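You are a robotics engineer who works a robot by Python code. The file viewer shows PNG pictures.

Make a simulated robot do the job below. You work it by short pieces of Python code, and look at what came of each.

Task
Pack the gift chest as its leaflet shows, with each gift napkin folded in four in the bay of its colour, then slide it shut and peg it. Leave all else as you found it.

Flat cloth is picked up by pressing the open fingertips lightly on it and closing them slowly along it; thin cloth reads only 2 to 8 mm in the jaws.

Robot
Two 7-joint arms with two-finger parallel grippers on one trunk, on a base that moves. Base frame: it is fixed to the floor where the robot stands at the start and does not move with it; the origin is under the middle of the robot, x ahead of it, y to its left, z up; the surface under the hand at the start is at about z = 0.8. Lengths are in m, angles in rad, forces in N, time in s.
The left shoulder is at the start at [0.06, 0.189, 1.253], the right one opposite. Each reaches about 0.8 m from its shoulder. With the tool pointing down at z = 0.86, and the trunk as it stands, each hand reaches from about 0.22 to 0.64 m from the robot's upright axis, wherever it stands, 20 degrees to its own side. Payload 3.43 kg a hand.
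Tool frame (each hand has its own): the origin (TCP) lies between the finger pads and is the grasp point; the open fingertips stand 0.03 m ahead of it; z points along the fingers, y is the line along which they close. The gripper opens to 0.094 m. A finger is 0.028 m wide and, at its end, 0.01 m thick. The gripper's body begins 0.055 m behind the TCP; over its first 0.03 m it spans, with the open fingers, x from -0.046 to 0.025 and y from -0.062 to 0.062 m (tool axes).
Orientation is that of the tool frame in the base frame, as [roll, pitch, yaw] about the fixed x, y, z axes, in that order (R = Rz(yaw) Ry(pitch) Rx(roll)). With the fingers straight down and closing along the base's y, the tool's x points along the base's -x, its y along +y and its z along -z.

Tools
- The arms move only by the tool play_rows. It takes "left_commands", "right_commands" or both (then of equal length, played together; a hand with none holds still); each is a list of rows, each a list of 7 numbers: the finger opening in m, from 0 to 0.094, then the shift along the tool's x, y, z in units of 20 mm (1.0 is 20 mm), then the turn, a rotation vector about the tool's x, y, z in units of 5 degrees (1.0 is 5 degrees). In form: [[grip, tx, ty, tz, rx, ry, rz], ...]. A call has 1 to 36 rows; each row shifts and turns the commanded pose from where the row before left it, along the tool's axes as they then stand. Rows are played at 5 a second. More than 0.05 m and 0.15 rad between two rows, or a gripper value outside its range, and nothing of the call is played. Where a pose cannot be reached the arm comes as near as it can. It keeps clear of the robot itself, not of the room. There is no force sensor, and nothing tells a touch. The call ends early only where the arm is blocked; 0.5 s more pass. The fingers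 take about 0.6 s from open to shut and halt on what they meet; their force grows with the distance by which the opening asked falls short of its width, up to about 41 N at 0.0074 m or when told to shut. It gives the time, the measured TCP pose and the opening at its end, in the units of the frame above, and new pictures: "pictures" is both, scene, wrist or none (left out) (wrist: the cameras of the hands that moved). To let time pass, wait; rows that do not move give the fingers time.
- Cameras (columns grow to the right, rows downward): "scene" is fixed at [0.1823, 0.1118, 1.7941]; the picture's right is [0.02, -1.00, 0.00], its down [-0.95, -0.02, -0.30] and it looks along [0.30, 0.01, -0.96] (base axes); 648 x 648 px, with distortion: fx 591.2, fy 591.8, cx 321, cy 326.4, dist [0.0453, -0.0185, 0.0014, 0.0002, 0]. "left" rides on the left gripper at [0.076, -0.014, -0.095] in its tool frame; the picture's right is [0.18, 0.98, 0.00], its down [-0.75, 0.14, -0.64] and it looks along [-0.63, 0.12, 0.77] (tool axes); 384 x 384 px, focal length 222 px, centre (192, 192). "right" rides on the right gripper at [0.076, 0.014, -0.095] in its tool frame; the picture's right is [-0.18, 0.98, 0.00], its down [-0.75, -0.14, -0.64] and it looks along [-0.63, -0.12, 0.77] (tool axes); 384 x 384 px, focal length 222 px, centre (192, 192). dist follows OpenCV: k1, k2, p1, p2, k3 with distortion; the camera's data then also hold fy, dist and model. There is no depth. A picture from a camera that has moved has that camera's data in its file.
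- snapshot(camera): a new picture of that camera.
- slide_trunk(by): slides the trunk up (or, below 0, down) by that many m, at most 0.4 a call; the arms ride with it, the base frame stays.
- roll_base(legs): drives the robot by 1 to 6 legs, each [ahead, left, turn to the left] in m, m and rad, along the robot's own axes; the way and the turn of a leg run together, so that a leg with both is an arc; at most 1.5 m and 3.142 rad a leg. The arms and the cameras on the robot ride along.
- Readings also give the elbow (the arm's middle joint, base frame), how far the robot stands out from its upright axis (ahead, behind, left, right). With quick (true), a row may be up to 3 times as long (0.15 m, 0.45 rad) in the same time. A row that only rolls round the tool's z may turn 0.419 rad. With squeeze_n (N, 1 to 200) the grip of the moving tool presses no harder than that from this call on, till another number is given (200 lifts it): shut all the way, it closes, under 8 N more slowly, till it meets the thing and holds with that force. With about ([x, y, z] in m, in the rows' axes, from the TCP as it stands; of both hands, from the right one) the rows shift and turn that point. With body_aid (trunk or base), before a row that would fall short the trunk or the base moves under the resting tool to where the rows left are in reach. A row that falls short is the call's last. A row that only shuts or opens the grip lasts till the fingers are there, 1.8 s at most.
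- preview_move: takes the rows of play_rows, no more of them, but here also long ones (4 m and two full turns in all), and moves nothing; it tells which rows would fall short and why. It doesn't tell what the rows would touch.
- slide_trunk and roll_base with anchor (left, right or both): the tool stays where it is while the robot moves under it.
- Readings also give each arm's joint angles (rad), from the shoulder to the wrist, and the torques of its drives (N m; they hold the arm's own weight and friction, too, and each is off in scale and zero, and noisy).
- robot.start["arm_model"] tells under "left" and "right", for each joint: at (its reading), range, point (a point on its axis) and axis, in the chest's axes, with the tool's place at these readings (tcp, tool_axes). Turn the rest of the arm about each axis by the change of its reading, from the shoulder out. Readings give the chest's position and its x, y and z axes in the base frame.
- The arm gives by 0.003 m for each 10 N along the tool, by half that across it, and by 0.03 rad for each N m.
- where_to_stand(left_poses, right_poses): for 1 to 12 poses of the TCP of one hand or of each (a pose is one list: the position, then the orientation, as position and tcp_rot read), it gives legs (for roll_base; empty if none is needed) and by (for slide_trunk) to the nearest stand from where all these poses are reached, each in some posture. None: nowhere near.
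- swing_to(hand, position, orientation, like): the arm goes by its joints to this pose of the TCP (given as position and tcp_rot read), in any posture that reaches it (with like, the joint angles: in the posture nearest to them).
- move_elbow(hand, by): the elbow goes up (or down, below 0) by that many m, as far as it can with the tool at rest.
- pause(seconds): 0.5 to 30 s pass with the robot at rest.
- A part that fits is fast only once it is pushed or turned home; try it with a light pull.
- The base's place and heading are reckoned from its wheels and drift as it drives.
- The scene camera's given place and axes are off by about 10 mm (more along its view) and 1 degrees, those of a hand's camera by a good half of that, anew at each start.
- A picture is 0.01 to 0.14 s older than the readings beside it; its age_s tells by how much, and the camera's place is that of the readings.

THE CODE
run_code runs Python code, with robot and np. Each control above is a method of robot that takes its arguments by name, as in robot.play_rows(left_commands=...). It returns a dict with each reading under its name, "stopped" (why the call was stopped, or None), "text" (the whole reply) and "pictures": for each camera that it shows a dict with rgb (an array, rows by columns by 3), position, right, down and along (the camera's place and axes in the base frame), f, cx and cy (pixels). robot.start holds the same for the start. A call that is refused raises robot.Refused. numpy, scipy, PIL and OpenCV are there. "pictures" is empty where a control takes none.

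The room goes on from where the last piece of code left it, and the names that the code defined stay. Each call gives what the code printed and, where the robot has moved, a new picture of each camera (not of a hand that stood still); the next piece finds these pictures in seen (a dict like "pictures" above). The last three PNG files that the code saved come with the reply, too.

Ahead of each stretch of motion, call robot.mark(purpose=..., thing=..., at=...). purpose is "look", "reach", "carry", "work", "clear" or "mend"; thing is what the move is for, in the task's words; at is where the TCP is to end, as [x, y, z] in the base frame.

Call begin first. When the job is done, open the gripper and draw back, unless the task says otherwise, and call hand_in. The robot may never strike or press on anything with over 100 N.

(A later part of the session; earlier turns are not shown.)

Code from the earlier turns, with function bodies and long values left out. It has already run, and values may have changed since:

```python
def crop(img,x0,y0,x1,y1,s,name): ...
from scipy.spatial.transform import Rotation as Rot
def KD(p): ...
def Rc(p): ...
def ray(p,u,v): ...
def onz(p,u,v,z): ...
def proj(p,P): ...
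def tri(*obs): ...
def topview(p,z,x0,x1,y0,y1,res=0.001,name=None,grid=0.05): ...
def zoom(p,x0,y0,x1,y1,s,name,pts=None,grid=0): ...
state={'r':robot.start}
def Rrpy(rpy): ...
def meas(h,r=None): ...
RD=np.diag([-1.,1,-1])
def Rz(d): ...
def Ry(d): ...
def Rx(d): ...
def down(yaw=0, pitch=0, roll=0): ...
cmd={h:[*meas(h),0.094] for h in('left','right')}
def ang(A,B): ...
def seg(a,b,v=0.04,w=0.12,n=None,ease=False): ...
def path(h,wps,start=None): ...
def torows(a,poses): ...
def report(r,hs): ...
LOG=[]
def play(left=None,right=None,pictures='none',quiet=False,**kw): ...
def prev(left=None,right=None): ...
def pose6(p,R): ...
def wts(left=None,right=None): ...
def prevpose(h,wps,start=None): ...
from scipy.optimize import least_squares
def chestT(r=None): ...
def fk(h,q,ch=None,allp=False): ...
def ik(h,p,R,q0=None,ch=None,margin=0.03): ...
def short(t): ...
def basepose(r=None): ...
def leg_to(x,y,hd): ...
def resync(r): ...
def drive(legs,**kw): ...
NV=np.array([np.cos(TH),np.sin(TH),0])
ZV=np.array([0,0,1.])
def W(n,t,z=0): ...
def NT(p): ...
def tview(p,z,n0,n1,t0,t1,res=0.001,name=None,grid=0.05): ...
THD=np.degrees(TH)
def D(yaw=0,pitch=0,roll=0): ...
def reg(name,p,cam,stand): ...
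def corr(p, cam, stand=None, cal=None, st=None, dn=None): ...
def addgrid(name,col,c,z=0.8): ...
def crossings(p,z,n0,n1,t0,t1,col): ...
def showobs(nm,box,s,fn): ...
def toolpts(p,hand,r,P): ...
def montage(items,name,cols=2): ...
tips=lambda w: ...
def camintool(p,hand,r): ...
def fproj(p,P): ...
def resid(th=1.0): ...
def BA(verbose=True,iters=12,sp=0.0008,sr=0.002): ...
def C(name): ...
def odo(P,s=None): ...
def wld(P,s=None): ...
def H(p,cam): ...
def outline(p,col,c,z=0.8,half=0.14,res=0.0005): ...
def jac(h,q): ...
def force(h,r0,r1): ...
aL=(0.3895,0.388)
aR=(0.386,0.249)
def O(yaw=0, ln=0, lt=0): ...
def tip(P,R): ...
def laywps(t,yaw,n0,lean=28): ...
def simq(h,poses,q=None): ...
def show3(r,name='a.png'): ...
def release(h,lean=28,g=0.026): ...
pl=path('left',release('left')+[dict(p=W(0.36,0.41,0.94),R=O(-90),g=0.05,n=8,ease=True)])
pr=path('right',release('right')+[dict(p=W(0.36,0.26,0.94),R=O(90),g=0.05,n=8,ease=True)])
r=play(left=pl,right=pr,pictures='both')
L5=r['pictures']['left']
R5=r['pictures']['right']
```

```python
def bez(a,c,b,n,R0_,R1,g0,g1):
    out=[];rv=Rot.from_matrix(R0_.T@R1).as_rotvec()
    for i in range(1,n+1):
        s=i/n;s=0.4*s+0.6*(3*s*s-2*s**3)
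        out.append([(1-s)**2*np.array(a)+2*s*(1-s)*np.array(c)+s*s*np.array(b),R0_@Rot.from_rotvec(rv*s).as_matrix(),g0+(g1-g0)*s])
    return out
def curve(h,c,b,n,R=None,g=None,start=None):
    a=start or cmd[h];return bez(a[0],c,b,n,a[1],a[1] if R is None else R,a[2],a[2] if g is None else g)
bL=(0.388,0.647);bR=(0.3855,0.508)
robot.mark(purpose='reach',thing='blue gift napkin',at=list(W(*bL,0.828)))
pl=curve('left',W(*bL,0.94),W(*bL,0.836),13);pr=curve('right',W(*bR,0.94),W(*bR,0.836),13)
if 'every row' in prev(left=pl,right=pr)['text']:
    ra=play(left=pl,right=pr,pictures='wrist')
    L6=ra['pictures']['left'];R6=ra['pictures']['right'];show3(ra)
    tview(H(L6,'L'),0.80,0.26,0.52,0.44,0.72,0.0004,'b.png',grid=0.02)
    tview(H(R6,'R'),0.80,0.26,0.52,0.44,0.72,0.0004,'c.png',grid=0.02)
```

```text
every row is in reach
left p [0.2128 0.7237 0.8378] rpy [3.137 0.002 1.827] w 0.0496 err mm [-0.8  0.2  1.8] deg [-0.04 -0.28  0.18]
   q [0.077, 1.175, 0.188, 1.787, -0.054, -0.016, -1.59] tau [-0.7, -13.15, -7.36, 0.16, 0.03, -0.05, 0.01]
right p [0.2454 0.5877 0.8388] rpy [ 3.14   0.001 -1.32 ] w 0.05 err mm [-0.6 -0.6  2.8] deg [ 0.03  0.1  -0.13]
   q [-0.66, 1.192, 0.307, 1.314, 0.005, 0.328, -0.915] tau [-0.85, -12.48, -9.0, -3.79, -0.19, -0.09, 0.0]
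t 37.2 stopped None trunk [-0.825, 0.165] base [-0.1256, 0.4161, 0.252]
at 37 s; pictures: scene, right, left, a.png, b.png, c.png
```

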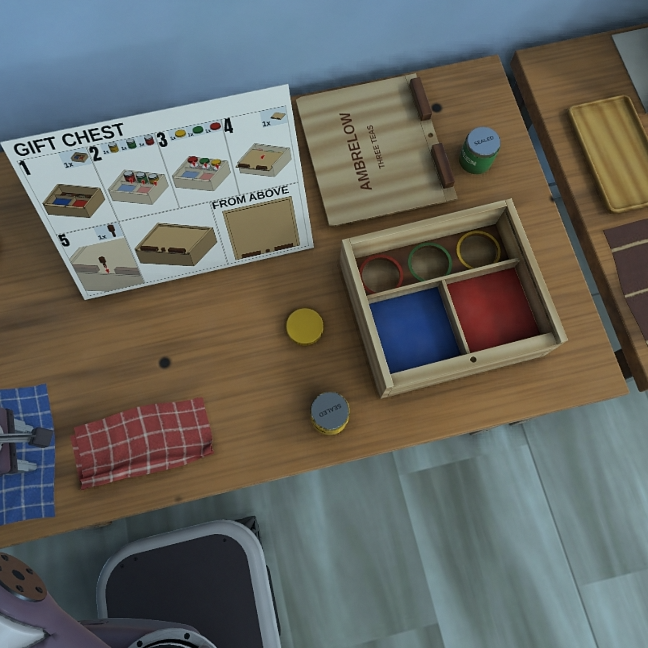

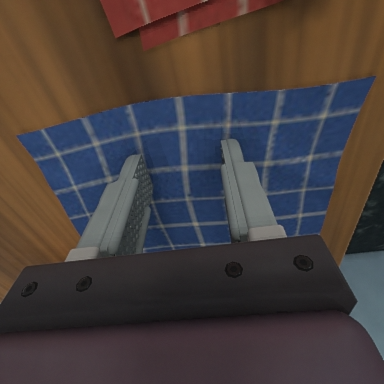

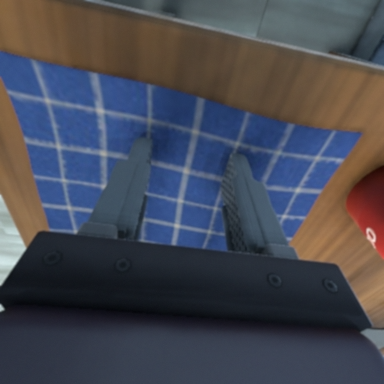

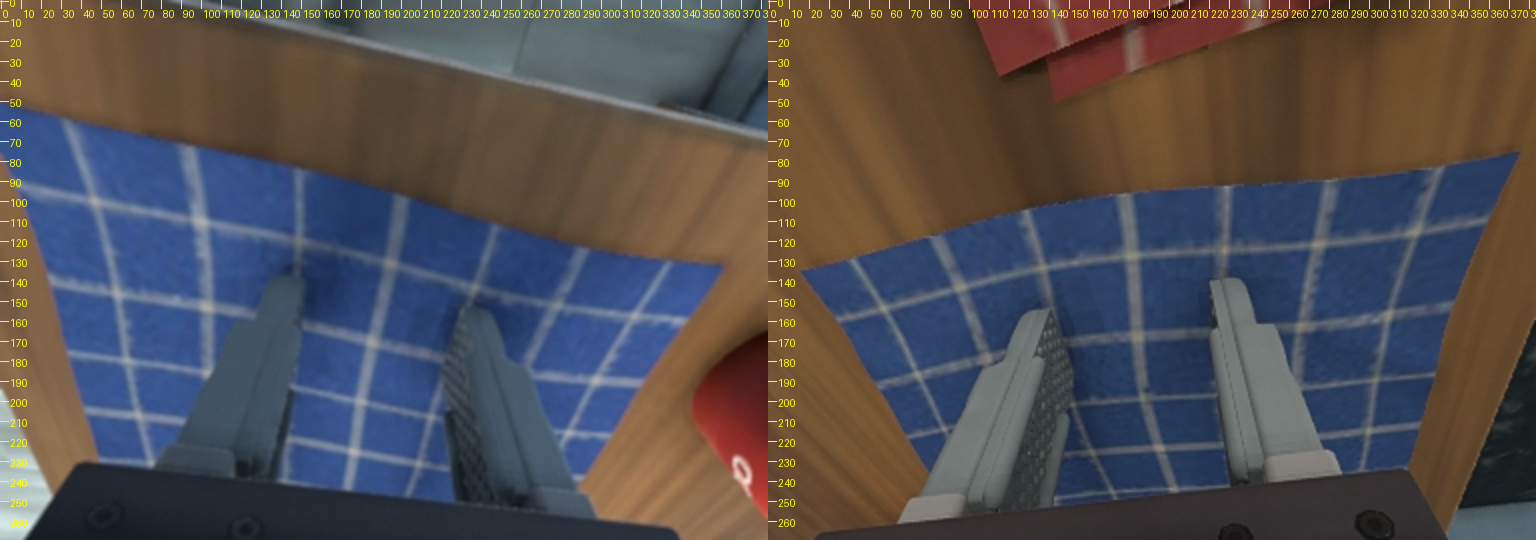

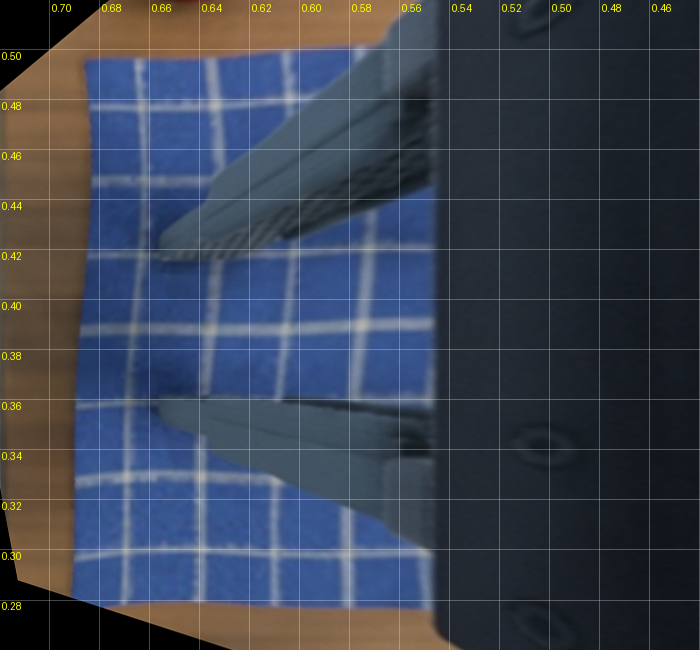

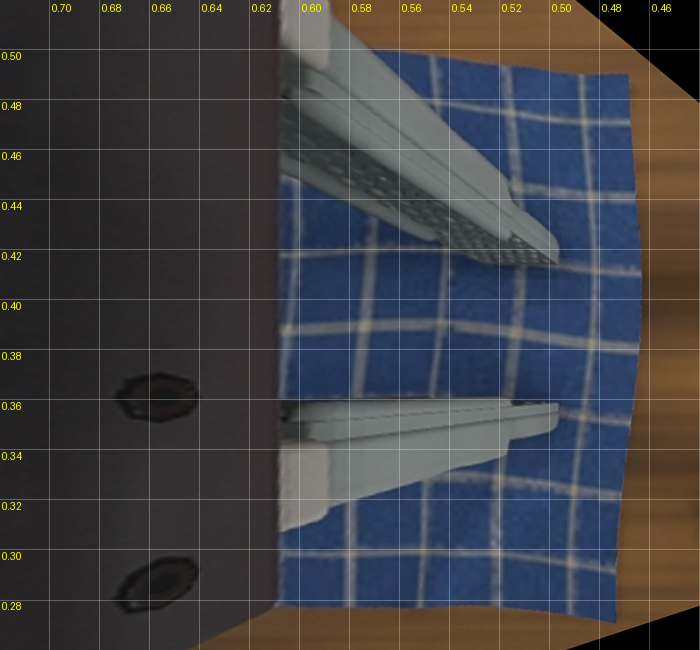

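```python
bL=(0.3905,0.647);bR=(0.3875,0.508)
r=play(left=path('left',[dict(p=W(*bL,0.832),n=1),dict(p=W(*bL,0.828),n=2)]),right=path('right',[dict(p=W(*bR,0.832),n=1),dict(p=W(*bR,0.8272),n=2)]))
FL,FR=force('left',ra,r),force('right',ra,r);print(FL,FR)
if FL[2]>3 and FR[2]>3:
    robot.mark(purpose='work',thing='blue gift napkin (first fold)',at=list(W(*bL,0.828)))
    r=play(left=path('left',[dict(g=0.0,n=11),dict(n=1)]),right=path('right',[dict(g=0.0,n=11),dict(n=1)]),pictures='wrist');show3(r)
```

```text
left p [0.2162 0.7237 0.8307] rpy [3.137 0.002 1.827] w 0.0496 err mm [ 0.1 -0.5  2.7] deg [-0.04 -0.28  0.18]
   q [0.075, 1.206, 0.175, 1.765, -0.066, -0.009, -1.578] tau [-1.21, -11.43, -6.28, -0.1, 0.1, -0.17, -0.04]
right p [0.2475 0.5872 0.8305] rpy [-3.141  0.001 -1.32 ] w 0.05 err mm [-0.5 -1.6  3.3] deg [ 0.06 -0.02 -0.13]
   q [-0.654, 1.222, 0.304, 1.288, 0.003, 0.326, -0.918] tau [-1.06, -11.28, -8.29, -3.45, -0.18, -0.11, 0.01]
t 38.1 stopped None trunk [-0.827, 0.163] base [-0.1256, 0.4161, 0.252]
[-0.8452  1.3276  6.1442] [ 0.1888 -0.352   2.8457]
at 38 s; pictures: scene, right, left
```

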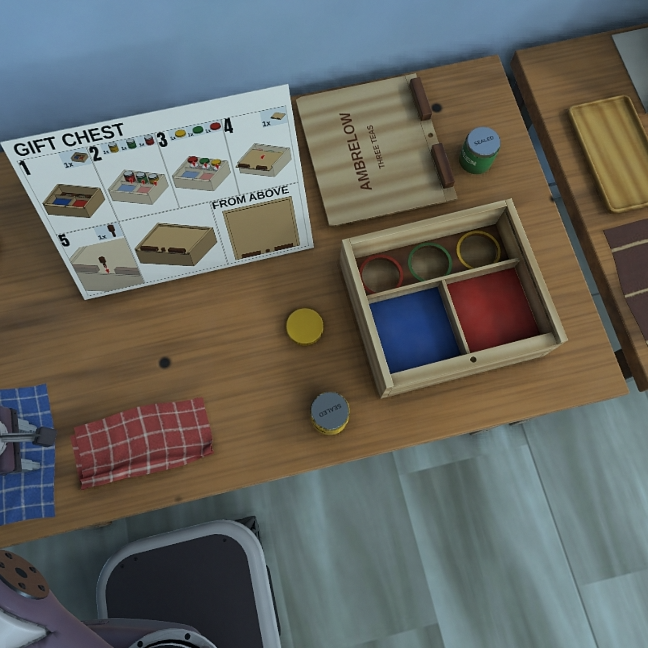

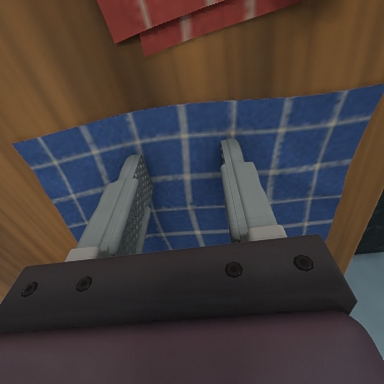

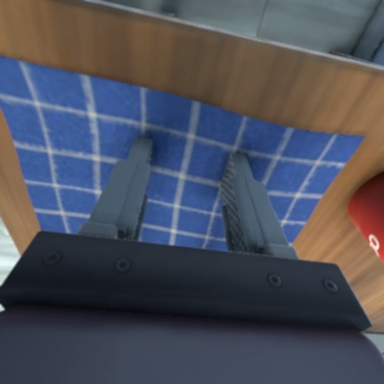

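```python
robot.mark(purpose='work',thing='blue gift napkin (first fold)',at=list(W(*bL,0.828)))
r=play(left=path('left',[dict(n=2),dict(g=0.0,n=11),dict(n=1)]),right=path('right',[dict(p=W(*bR,0.826),n=1),dict(n=1),dict(g=0.0,n=11),dict(n=1)]),pictures='wrist');show3(r)
print(force('left',ra,r),force('right',ra,r))
```

```text
left p [0.2186 0.725  0.8313] rpy [3.136 0.002 1.828] w 0.002 err mm [2.5 0.8 3.3] deg [-0.03 -0.34  0.24]
   q [0.075, 1.213, 0.161, 1.773, -0.073, -0.012, -1.567] tau [-0.3, -11.2, -5.78, 0.83, 0.02, 0.15, 0.0]
right p [0.2481 0.5869 0.8315] rpy [-3.139  0.001 -1.319] w 0.002 err mm [ 0.1 -1.9  5.5] deg [ 0.09 -0.13 -0.07]
   q [-0.658, 1.223, 0.302, 1.285, -0.003, 0.328, -0.909] tau [-0.47, -9.77, -6.47, -2.43, -0.25, 0.01, 0.0]
t 41.7 stopped None trunk [-0.827, 0.163] base [-0.1256, 0.4161, 0.252]
[ 1.081  -1.0146  4.7219] [0.1795 1.2682 6.3325]
at 42 s; pictures: scene, right, left, a.png
```

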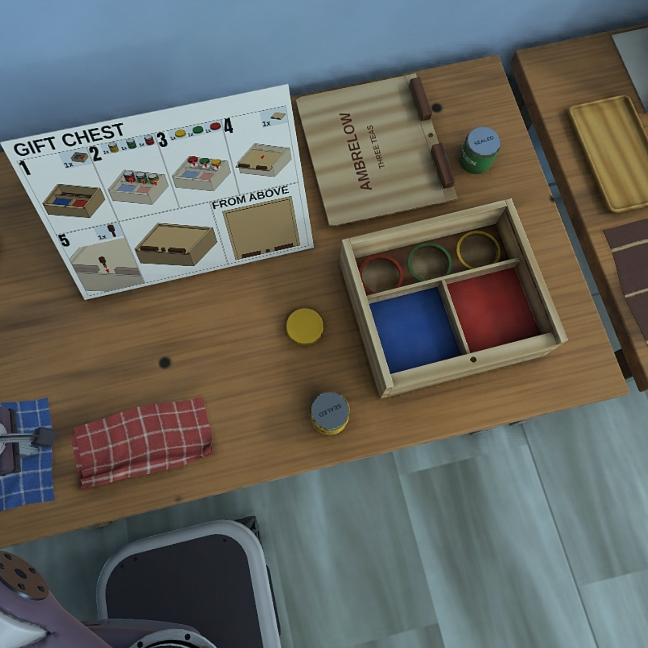

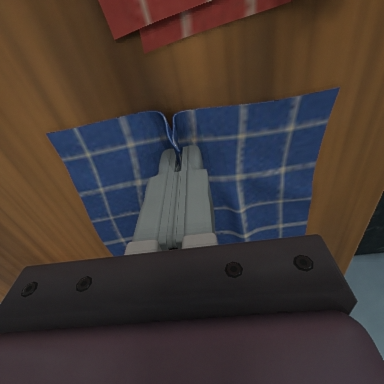

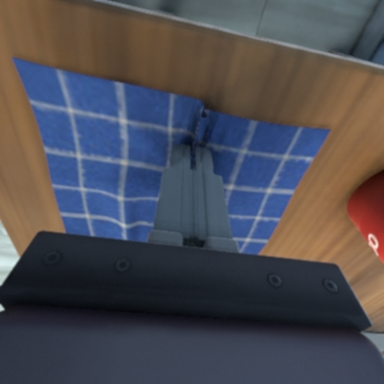

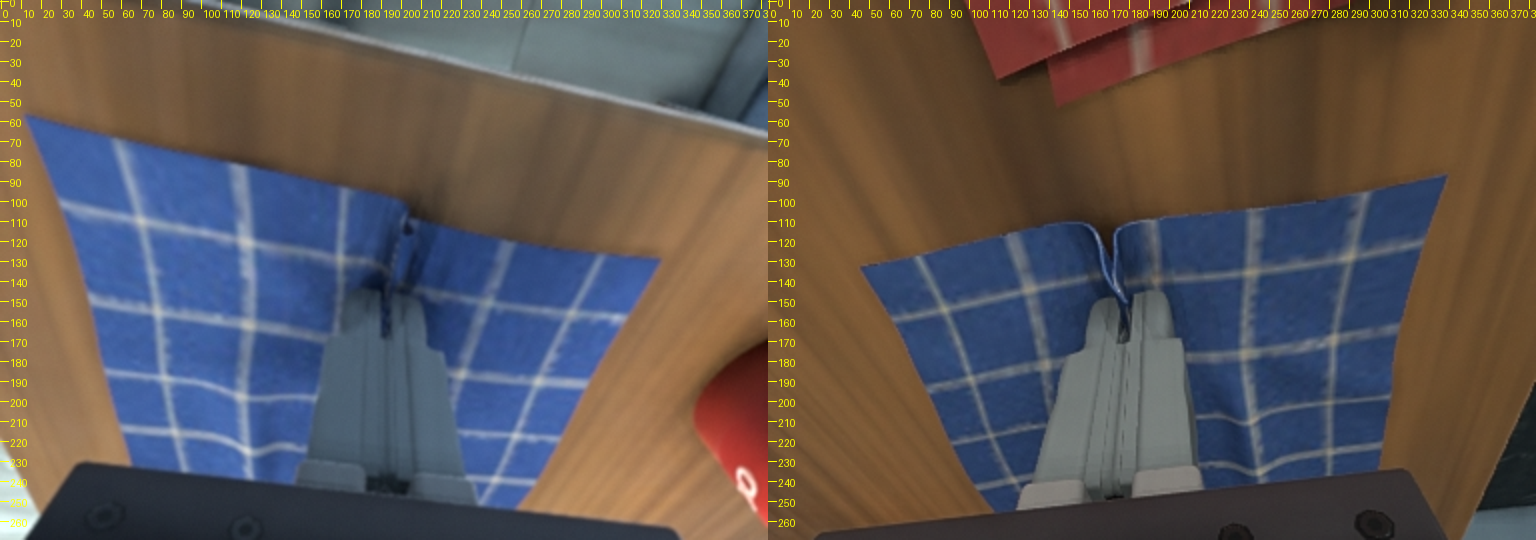

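```python
pl=path('left',[dict(p=W(0.395,bL[1],0.945),n=9,ease=True)]+laywps(bL[1],-90,0.435))
pr=path('right',[dict(p=W(0.392,bR[1],0.943),n=9,ease=True)]+laywps(bR[1],90,0.432))
for x in pr[9:]: x[0]=x[0]-ZV*0.0015
if 'every row' in prev(left=pl,right=pr)['text']:
    robot.mark(purpose='work',thing='blue gift napkin (first fold)',at=list(pl[-1][0]))
    r=play(left=pl,right=pr,pictures='wrist');show3(r)
```

```text
every row is in reach
left p [0.2072 0.7229 0.891 ] rpy [2.873 0.    1.826] w 0.002 err mm [68.2 18.7 53.5] deg [-3.17 12.21  0.12]
   q [0.093, 0.171, 1.518, 1.203, -0.922, -0.028, -0.733] tau [-0.54, -8.83, -8.23, -1.49, 0.07, -0.31, -0.06]
right p [0.2341 0.5837 0.8879] rpy [-2.865  0.    -1.317] w 0.002 err mm [63.2 14.8 51.9] deg [-3.05 11.76  0.04]
   q [-0.771, 0.658, 0.915, 1.237, -0.99, 0.23, 0.157] tau [-1.09, -10.68, -9.36, -3.94, -0.23, 0.05, -0.02]
t 46.7 stopped None trunk [-0.811, 0.179] base [-0.1256, 0.4161, 0.252]
at 47 s; pictures: scene, right, left, a.png
```

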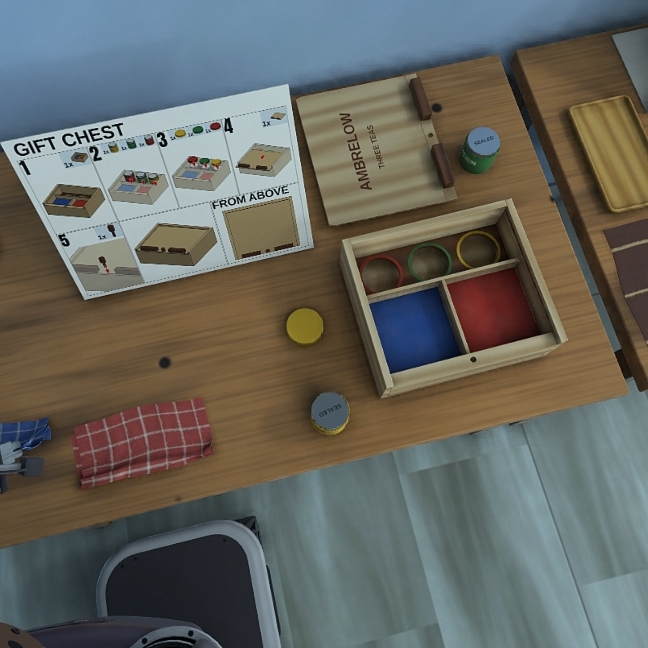

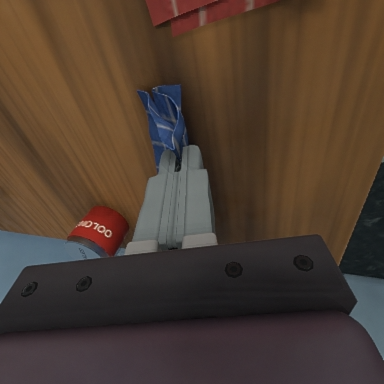

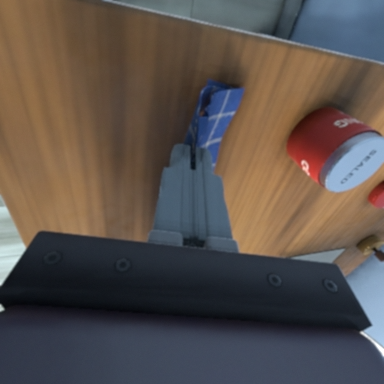

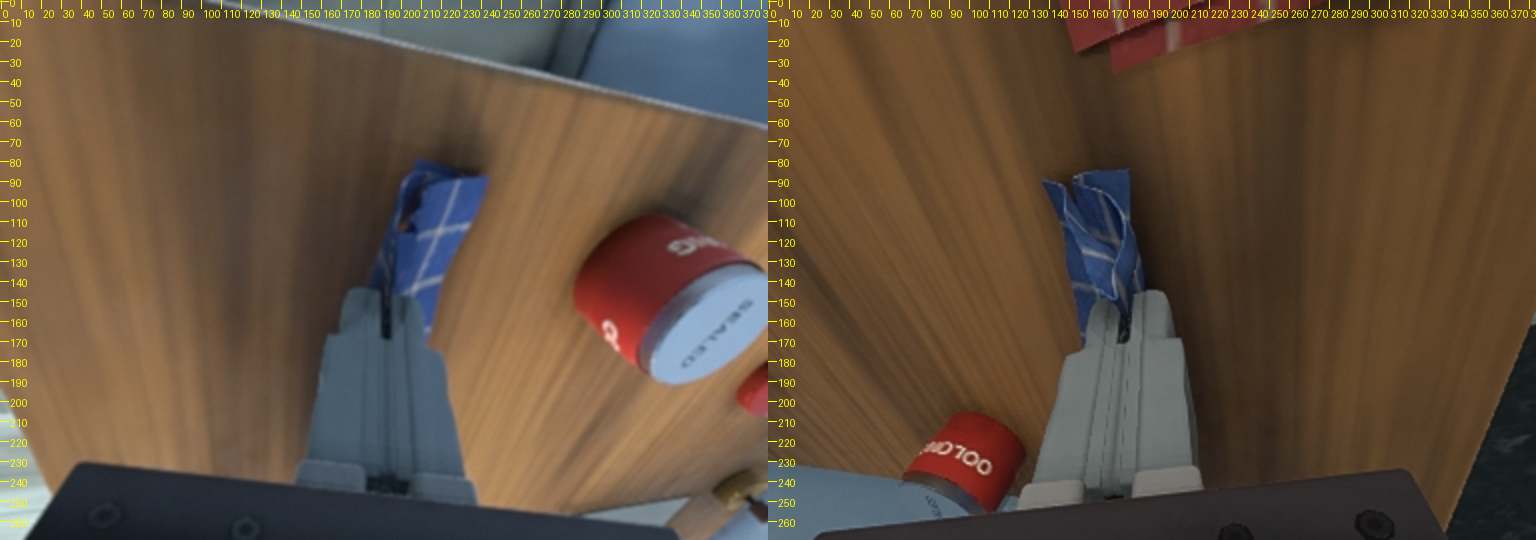

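```python
print(r['text']);print([k for k in r])
montage([(r['pictures']['left'],(160,60,270,190),6,None),(r['pictures']['right'],(110,60,220,190),6,None),(seen['scene'],(0,390,100,500),6,None)],'a.png',cols=2)
for h,pp in(('left',pl),('right',pr)):
    d=[np.linalg.norm(x[0]-meas(h)[0]) for x in pp];print(h,np.argmin(d),min(d))
```

```text
clock: 46.7
left_position: [0.2072, 0.7229, 0.891]
left_tcp_rot: [2.873, 0.0, 1.826]
left_width: 0.002
left_joint angles: [0.093, 0.171, 1.518, 1.203, -0.922, -0.028, -0.733]
left_joint torques: [-0.54, -8.83, -8.23, -1.49, 0.07, -0.31, -0.06]
left_elbow: [0.0568, 0.6726, 1.3445]
left hand out of reach, approached as far as the arm can: row 18 (row 18: joint 3 at its end (1 is at the shoulder); short by 0.004 m and 0.017 rad)
right_position: [0.2341, 0.5837, 0.8879]
right_tcp_rot: [-2.865, 0.0, -1.317]
right_width: 0.002
right_joint angles: [-0.771, 0.658, 0.915, 1.237, -0.99, 0.23, 0.157]
right_joint torques: [-1.09, -10.68, -9.36, -3.94, -0.23, 0.05, -0.02]
right_elbow: [0.1147, 0.4666, 1.3317]
left joints allow a turn about the tool's z of: [4.189, -4.538]
right joints allow a turn about the tool's z of: [3.491, -4.014]
trunk travel left (down, up): [-0.811, 0.179]
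robot x, y, heading: [-0.1256, 0.4161, 0.252]
stands out: [0.428, 0.23, 0.32, 0.28]
chest position: [-0.122, 0.417, 1.2391]
chest axes: [[0.9686, 0.2486, -0.0014], [-0.2486, 0.9686, -0.0009], [0.0011, 0.0013, 1.0]]
['stopped', 'text', 'clock', 'left_position', 'left_tcp_rot', 'left_width', 'left_joint angles', 'left_joint torques', 'left_elbow', 'left hand out of reach, approached as far as the arm can', 'right_position', 'right_tcp_rot', 'right_width', 'right_joint angles', 'right_joint torques', 'right_elbow', "left joints allow a turn about the tool's z of", "right joints allow a turn about the tool's z of", 'trunk travel left (down, up)', 'robot x, y, heading', 'stands out', 'chest position', 'chest axes', 'pictures']
left 17 0.006064724157043273
right 17 0.00279707843032961
at 47 s; pictures: a.png
```

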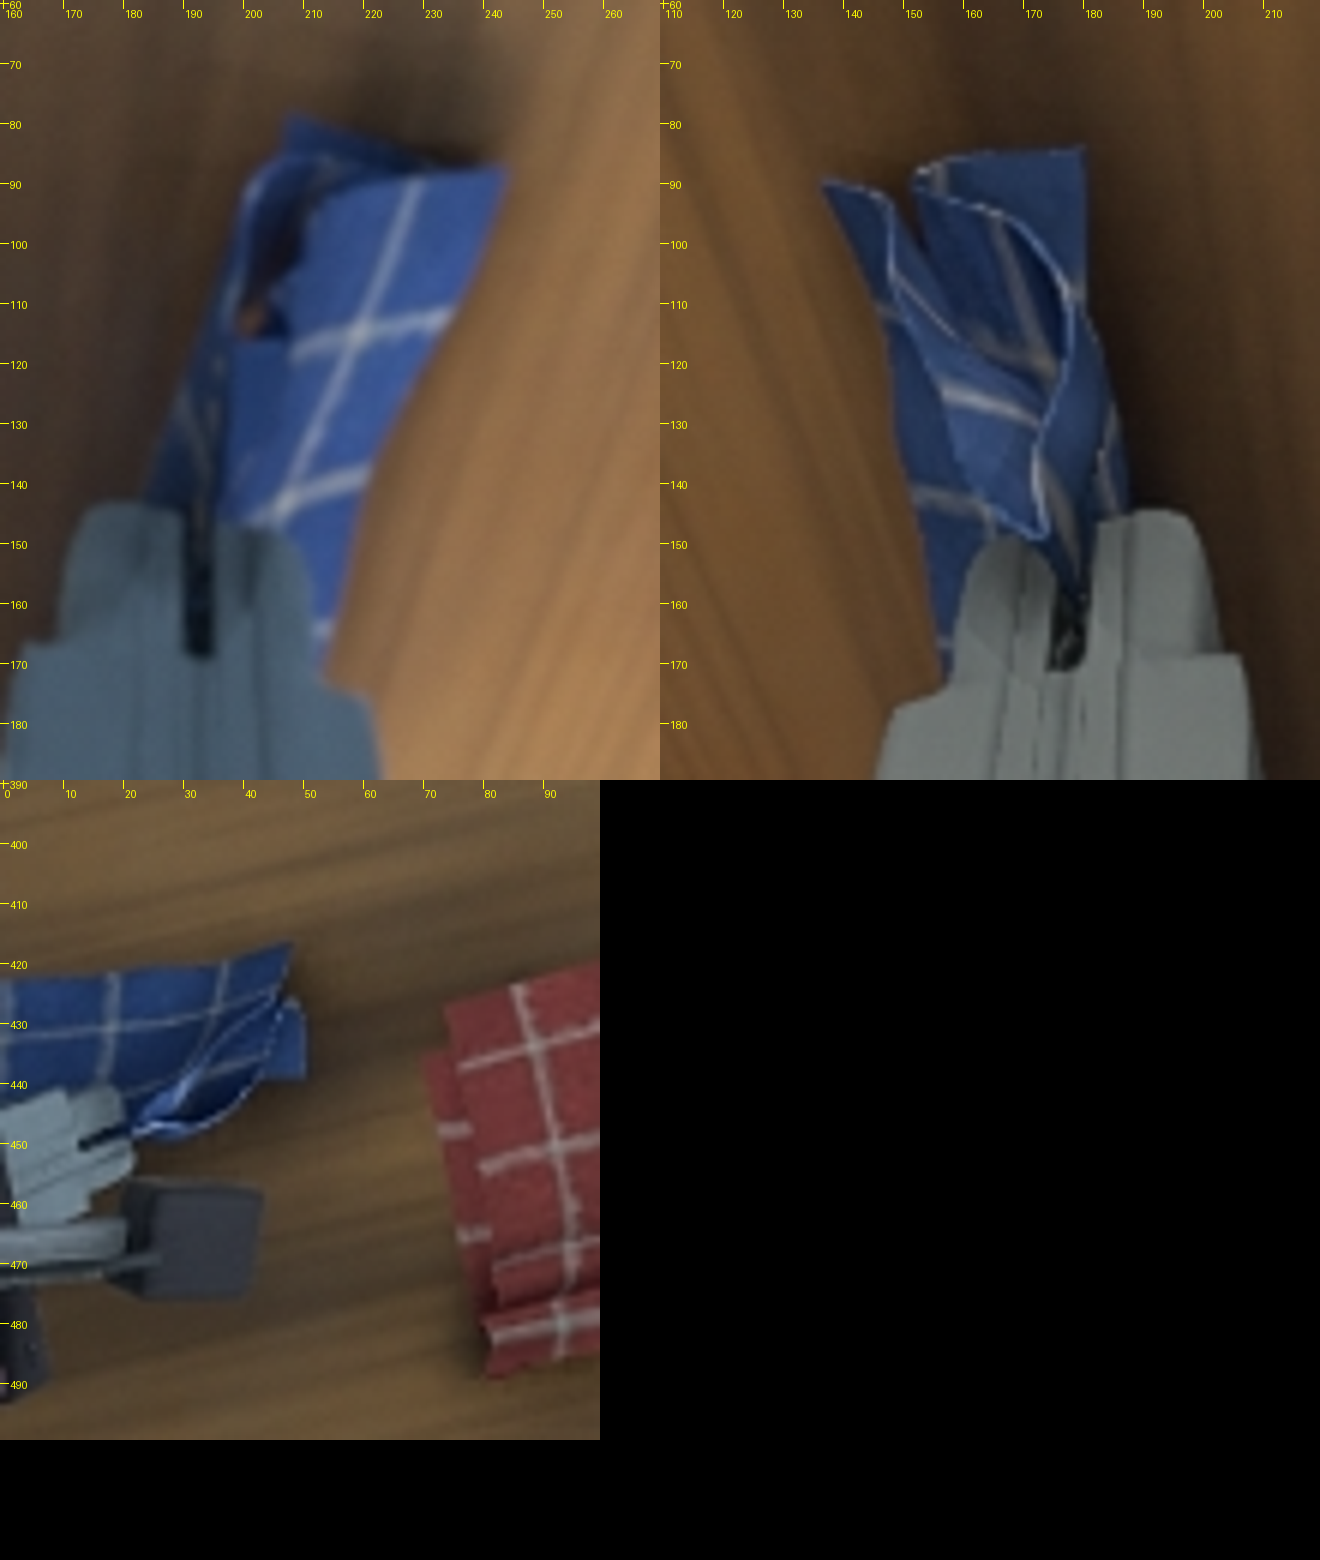

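```python
def play(left=None,right=None,pictures='none',quiet=False,**kw):
    P={h:list(x) for h,x in(('left',left),('right',right)) if x}
    n=max(len(x) for x in P.values())
    for h in P: P[h]+=[P[h][-1]]*(n-len(P[h]))
    i=0
    while i<n:
        j=min(n,i+36)
        a={h+'_commands':torows(cmd[h],P[h][i:j]) for h in P}
        r=robot.play_rows(pictures=pictures if j==n else 'none',**a,**kw)
        state['r']=r
        bad=[k for k in r if 'out of reach' in k or 'short' in k]
        r['ok']=not(bad or r['stopped'])
        if not r['ok']:
            print('ENDED EARLY',r['stopped'],[(k,r[k]) for k in bad])
            for h in P:
                p,R=meas(h,r);k=i+int(np.argmin([np.linalg.norm(x[0]-p)+0.1*ang(x[1],R) for x in P[h][i:j]]))
                cmd[h]=[p,R,P[h][k][2]]
            break
        for h in P: cmd[h]=[P[h][j-1][0].copy(),P[h][j-1][1].copy(),P[h][j-1][2]]
        i=j
    if r['pictures']: LOG.append(r)
    if not quiet: report(r,P)
    return r
cmd['right']=[pr[17][0].copy(),pr[17][1].copy(),0.0]
cmd['left']=[*meas('left'),0.0]
robot.mark(purpose='mend',thing='blue gift napkin (first fold)',at=list(cmd['left'][0]))
r=robot.move_elbow(hand='left',by=0.05);state['r']=r;report(r,['left','right']);print(r['left_elbow'])
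```

```text
left p [0.207  0.7228 0.8908] rpy [2.873 0.    1.826] w 0.002 err mm [-0.2 -0.1 -0.2] deg [0. 0. 0.]
   q [0.093, 0.192, 1.501, 1.211, -0.653, -0.038, -1.004] tau [-0.59, -8.27, -8.68, -1.55, -0.03, -0.36, 0.01]
right p [0.2341 0.5838 0.8879] rpy [-2.865  0.    -1.317] w 0.002 err mm [-0.7 -1.6  2.1] deg [-0.04  0.15  0.04]
   q [-0.771, 0.663, 0.92, 1.229, -0.995, 0.229, 0.161] tau [-0.95, -10.02, -9.66, -3.81, -0.22, -0.02, -0.11]
t 47.9 stopped None trunk [-0.811, 0.179] base [-0.1256, 0.4161, 0.252]
[0.061, 0.6765, 1.3436]
at 48 s; pictures: scene
```

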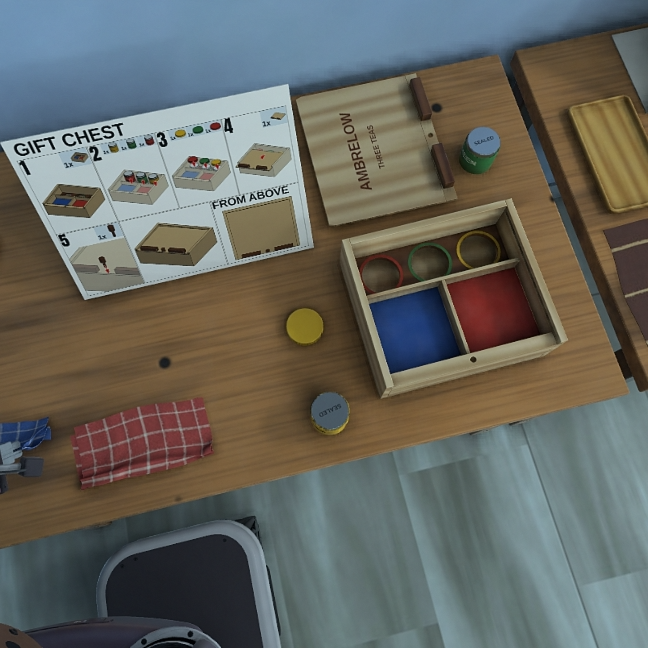

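```python
def ikq3(h,p,R,q3,q0,ch=None):
    def f(q):
        P,Rt=fk(h,q,ch); return np.r_[P-p,0.2*Rot.from_matrix(Rt@R.T).as_rotvec(),0.1*(q[2]-q3)]
    s=least_squares(f,q0);return s.x,np.linalg.norm(s.fun)
q=np.array(state['r']['left_joint angles'])
for q3 in(1.5,1.3,1.1,0.9,0.7,0.5,0.3):
    q,e=ikq3('left',*cmd['left'][:2],q3,q);print(np.round(q,2),round(e,4),fk('left',q,allp=True)[2][3])
def lay2(t,yaw,dn=0,dz=0,lean=26):
    R1=O(yaw,18);R2=O(yaw,20);R3=O(yaw,lean)
    return [dict(p=tip(W(0.405+dn,t,0.905+dz),R1),R=R1,n=3),dict(p=tip(W(0.45+dn,t,0.903+dz),R1),n=4,ease=True),dict(n=2),
            dict(p=tip(W(0.40+dn,t,0.876+dz),R2),R=R2,n=5),dict(p=tip(W(0.32+dn,t,0.811+dz),R3),R=R3,n=9)]
pl=path('left',lay2(bL[1],-90));pr=path('right',lay2(bR[1],90,-0.003,-0.0015))
prev(left=pl,right=pr)
print(np.round(simq('left',pl)[::2],2))
```

```text
[ 0.09  0.2   1.5   1.2  -0.76 -0.03 -0.89] 0.0 [0.0606 0.6764 1.3425]
[ 0.09  0.32  1.3   1.36 -0.19 -0.11 -1.46] 0.0 [0.0816 0.6838 1.3502]
[ 0.09  0.44  1.1   1.52 -0.11 -0.19 -1.54] 0.0 [0.1012 0.6907 1.3554]
[ 0.09  0.56  0.9   1.67 -0.08 -0.26 -1.57] 0.0 [0.1189 0.697  1.3587]
[ 0.09  0.68  0.7   1.81 -0.07 -0.32 -1.59] 0.0 [0.1344 0.7024 1.3605]
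[ 0.09  0.8   0.5   1.94 -0.06 -0.37 -1.6 ] 0.0 [0.1472 0.707  1.3612]
[ 0.09  0.91  0.3   2.07 -0.05 -0.41 -1.6 ] 0.0 [0.1572 0.7105 1.3613]
every row is in reach
[[ 0.09  0.17  1.45  1.27 -0.66 -0.04 -1.    0.  ]
 [ 0.08  0.12  1.36  1.38 -0.67 -0.04 -0.98  0.  ]
 [ 0.08  0.26  1.21  1.39 -0.68 -0.03 -0.96  0.  ]
 [ 0.07  0.4   1.03  1.42 -0.7  -0.03 -0.94  0.  ]
 [ 0.07  0.4   1.03  1.42 -0.7  -0.03 -0.94  0.  ]
 [ 0.08  0.25  1.31  1.29 -0.67 -0.04 -0.98  0.  ]
 [ 0.08  0.11  1.55  1.18 -0.64 -0.04 -1.01  0.  ]
 [ 0.09  0.08  1.63  1.18 -0.26 -0.12 -1.4   0.  ]
 [ 0.1   0.13  1.63  1.24 -0.14 -0.25 -1.52  0.  ]
 [ 0.11  0.19  1.63  1.29 -0.11 -0.37 -1.56  0.  ]
 [ 0.12  0.27  1.63  1.32 -0.1  -0.5  -1.59  0.  ]
 [ 0.14  0.36  1.63  1.33 -0.1  -0.63 -1.61  0.  ]]
at 48 s; pictures: scene
```

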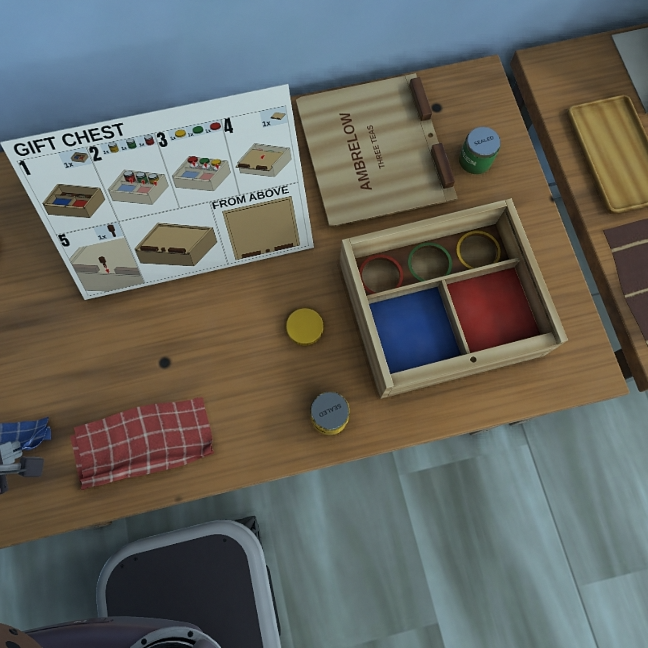

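```python
r=robot.move_elbow(hand='left',by=0.014);state['r']=r;report(r,['left']);print(r['left_elbow']);print([ (k,r[k]) for k in r if 'elbow' in k])
```

```text
left p [0.2071 0.7228 0.8909] rpy [2.873 0.    1.826] w 0.002 err mm [-0.1 -0.1 -0.1] deg [0. 0. 0.]
   q [0.093, 0.213, 1.484, 1.22, -0.492, -0.047, -1.164] tau [-0.52, -9.02, -8.23, -1.52, -0.04, -0.39, 0.02]
t 48.8 stopped None trunk [-0.813, 0.177] base [-0.1256, 0.4161, 0.252]
[0.0633, 0.6768, 1.3452]
[('left_elbow', [0.0633, 0.6768, 1.3452]), ('right_elbow', [0.1139, 0.4624, 1.3289])]
at 49 s; pictures: scene
```

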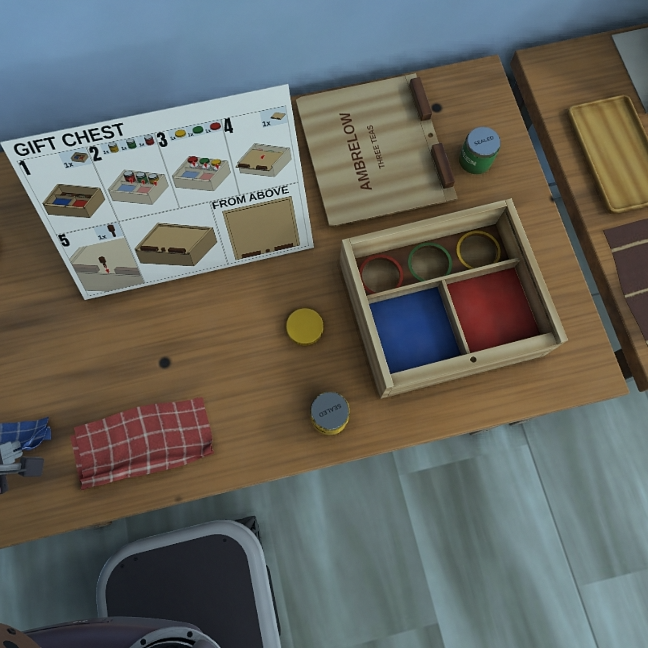

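```python
r=robot.move_elbow(hand='left',by=0.06);state['r']=r;report(r,['left']);print(r['left_elbow'])
```

```text
left p [0.2074 0.7229 0.891 ] rpy [2.873 0.    1.826] w 0.002 err mm [0.2 0.  0. ] deg [0. 0. 0.]
   q [0.093, 0.232, 1.466, 1.229, -0.4, -0.058, -1.255] tau [-0.59, -8.49, -8.31, -1.55, 0.01, -0.41, 0.0]
t 49.9 stopped None trunk [-0.816, 0.174] base [-0.1256, 0.4161, 0.252]
[0.0658, 0.6795, 1.3475]
at 50 s; pictures: scene
```

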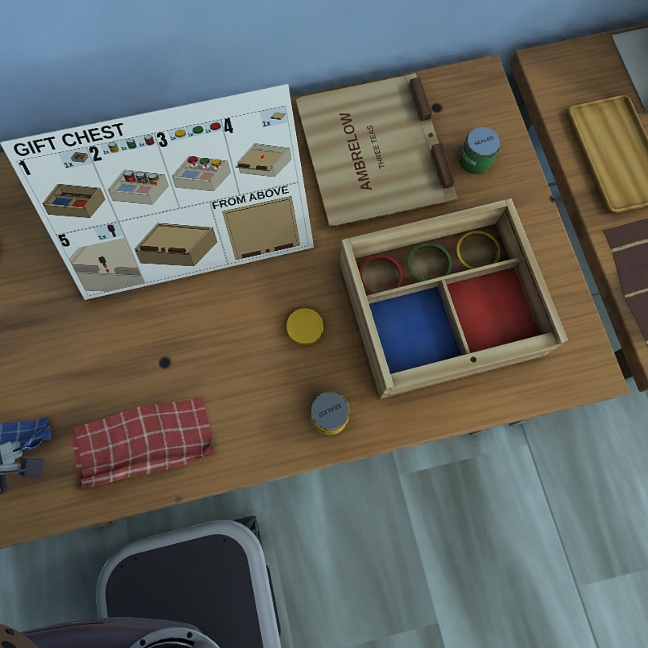

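```python
def lay3a(t,yaw,dn=0,dz=0):
    R1=O(yaw,22);R2=O(yaw,27)
    return [dict(p=tip(W(0.405+dn,t,0.905+dz),R1),R=R1,n=4),dict(p=tip(W(0.45+dn,t,0.905+dz),R2),R=R2,n=5,ease=True)]
pl=path('left',lay3a(bL[1],-90));pr=path('right',lay3a(bR[1],90,-0.003,-0.0015))
robot.mark(purpose='mend',thing='blue gift napkin (first fold)',at=list(pl[-1][0]))
r=play(left=pl,right=pr,pictures='wrist');show3(r)
```

```text
left p [0.2609 0.7334 0.9324] rpy [ 2.672 -0.002  1.824] w 0.002 err mm [ 0.4 -2.3  0.7] deg [0.09 0.12 0.01]
   q [0.073, 0.18, 1.436, 1.232, -0.169, -0.178, -1.47] tau [-0.6, -9.29, -9.01, -1.94, 0.02, -0.66, -0.04]
right p [0.291  0.6    0.9323] rpy [-2.678  0.002 -1.321] w 0.002 err mm [-1.4 -0.3  2.1] deg [ 0.    0.45 -0.19]
   q [-0.733, 0.562, 1.063, 1.044, -1.222, 0.325, 0.312] tau [-0.8, -10.52, -10.79, -5.06, -0.28, 0.06, -0.08]
t 52.2 stopped None trunk [-0.825, 0.165] base [-0.1256, 0.4161, 0.252]
at 53 s; pictures: scene, right, left, a.png
```

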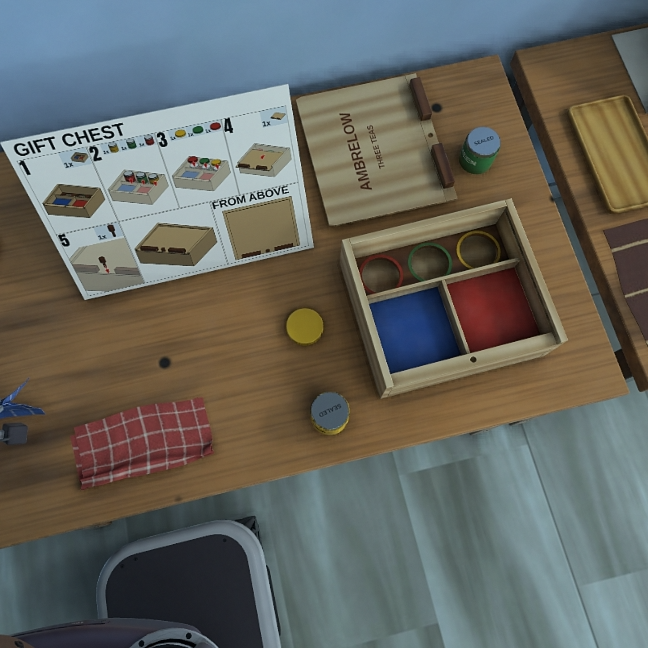

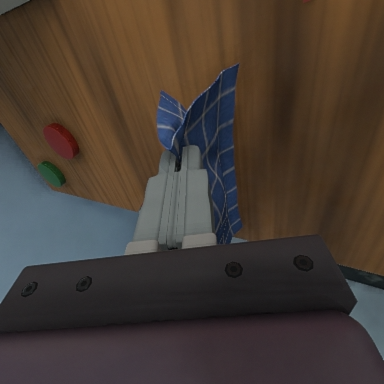

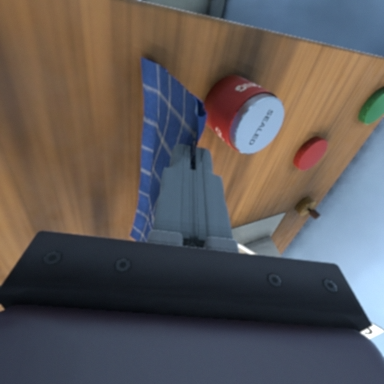

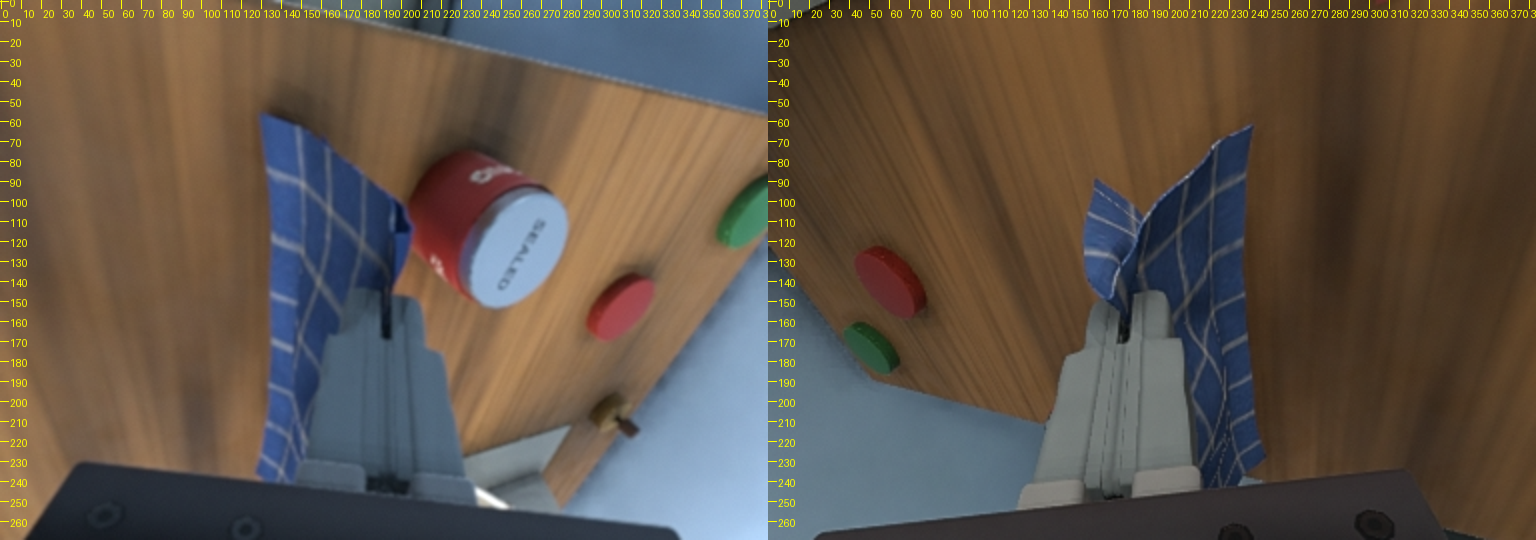

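```python
def lay3b(t,yaw,dn=0,dz=0):
    R=O(yaw,27)
    return [dict(p=tip(W(0.395+dn,t,0.879+dz),R),n=4),dict(p=tip(W(0.36+dn,t,0.853+dz),R),n=3)]
pl=path('left',lay3b(bL[1],-90));pr=path('right',lay3b(bR[1],90,-0.003,-0.0015))
robot.mark(purpose='work',thing='blue gift napkin (first fold)',at=list(tip(W(0.32,bL[1],0.811),O(-90,27))))
r=play(left=pl,right=pr,pictures='both')
montage([(r['pictures']['left'],(140,50,290,200),4,None),(r['pictures']['right'],(90,50,240,200),4,None),(r['pictures']['scene'],(0,390,100,490),6,None)],'a.png',cols=2)
```

```text
left p [0.1706 0.7104 0.8797] rpy [ 2.672 -0.002  1.824] w 0.002 err mm [-2.8 -2.7 -0. ] deg [0.09 0.12 0.01]
   q [0.11, 0.302, 1.473, 1.461, -0.087, -0.564, -1.595] tau [-0.81, -8.02, -7.08, 0.0, 0.07, -0.61, -0.05]
right p [0.2076 0.576  0.8808] rpy [-2.678  0.002 -1.321] w 0.002 err mm [ 2.4 -1.8  2.6] deg [ 0.    0.45 -0.19]
   q [-0.904, 0.447, 1.482, 0.852, -1.414, 0.365, 0.684] tau [-1.23, -9.21, -9.3, -4.16, -0.24, 0.22, -0.13]
t 54.7 stopped None trunk [-0.825, 0.165] base [-0.1256, 0.4161, 0.252]
at 55 s; pictures: scene, right, left, a.png
```

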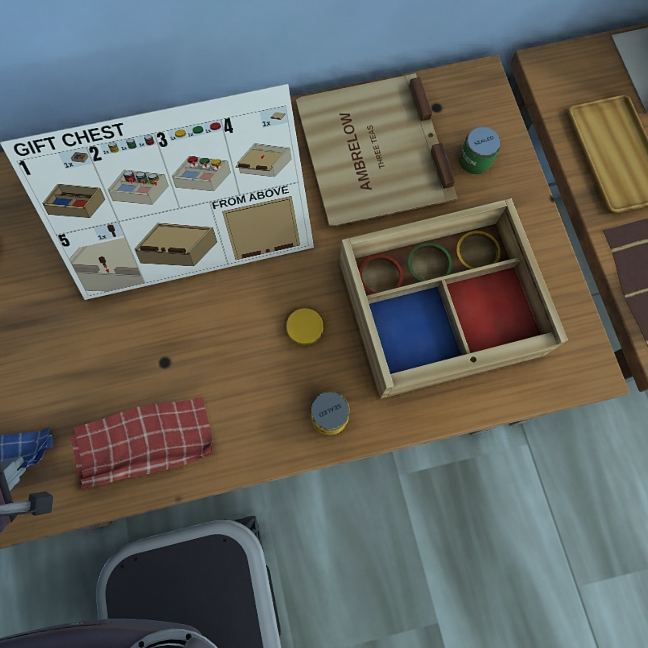

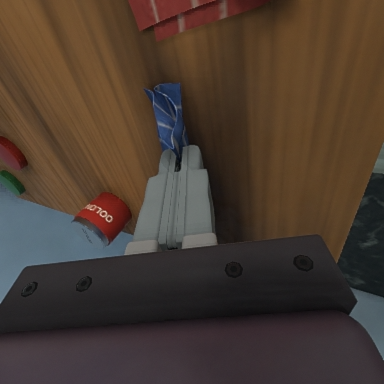

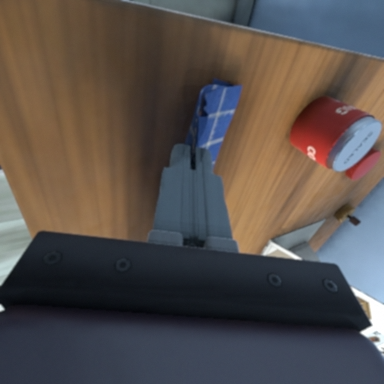

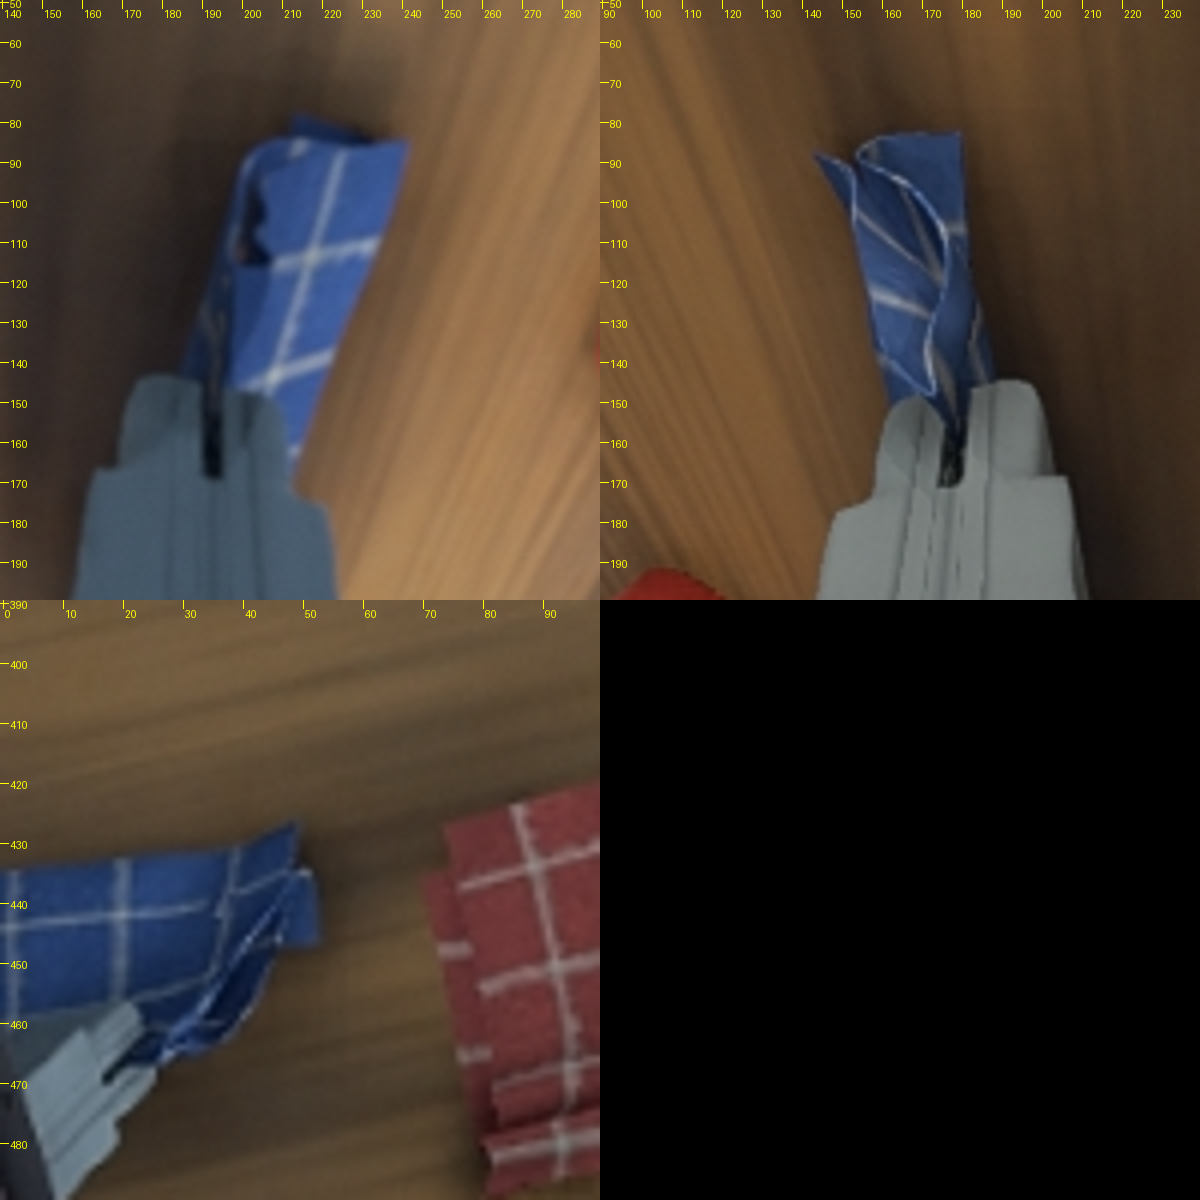

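```python
def lay4a(t,yaw,dn=0,dz=0):
    R=O(yaw,28)
    return [dict(p=tip(W(0.385+dn,t,0.93+dz),R),R=R,n=5),dict(p=tip(W(0.45+dn,t,0.93+dz),R),n=5,ease=True)]
pl=path('left',lay4a(bL[1],-90));pr=path('right',lay4a(bR[1],90,-0.003,-0.0015))
robot.mark(purpose='mend',thing='blue gift napkin (first fold)',at=list(pl[-1][0]))
r=play(left=pl,right=pr,pictures='both')
montage([(r['pictures']['left'],(100,40,280,260),3,None),(r['pictures']['right'],(110,40,290,260),3,None),(r['pictures']['scene'],(0,360,90,470),6,None)],'a.png',cols=3)
```

```text
left p [0.2575 0.7317 0.9586] rpy [ 2.656 -0.003  1.823] w 0.002 err mm [-2.5 -3.8  2.1] deg [ 0.12  0.21 -0.05]
   q [0.077, 0.197, 1.222, 1.489, -0.131, -0.257, -1.51] tau [-0.48, -9.51, -8.67, -1.56, 0.08, -0.78, -0.06]
right p [0.2915 0.5984 0.9578] rpy [-2.654  0.004 -1.321] w 0.002 err mm [-0.4 -1.8  2.8] deg [ 0.21  0.12 -0.19]
   q [-0.738, 0.459, 1.103, 1.075, -1.203, 0.342, 0.29] tau [-1.01, -9.81, -10.8, -5.45, -0.32, 0.1, -0.01]
t 57.2 stopped None trunk [-0.825, 0.165] base [-0.1256, 0.4161, 0.252]
at 58 s; pictures: scene, right, left, a.png
```

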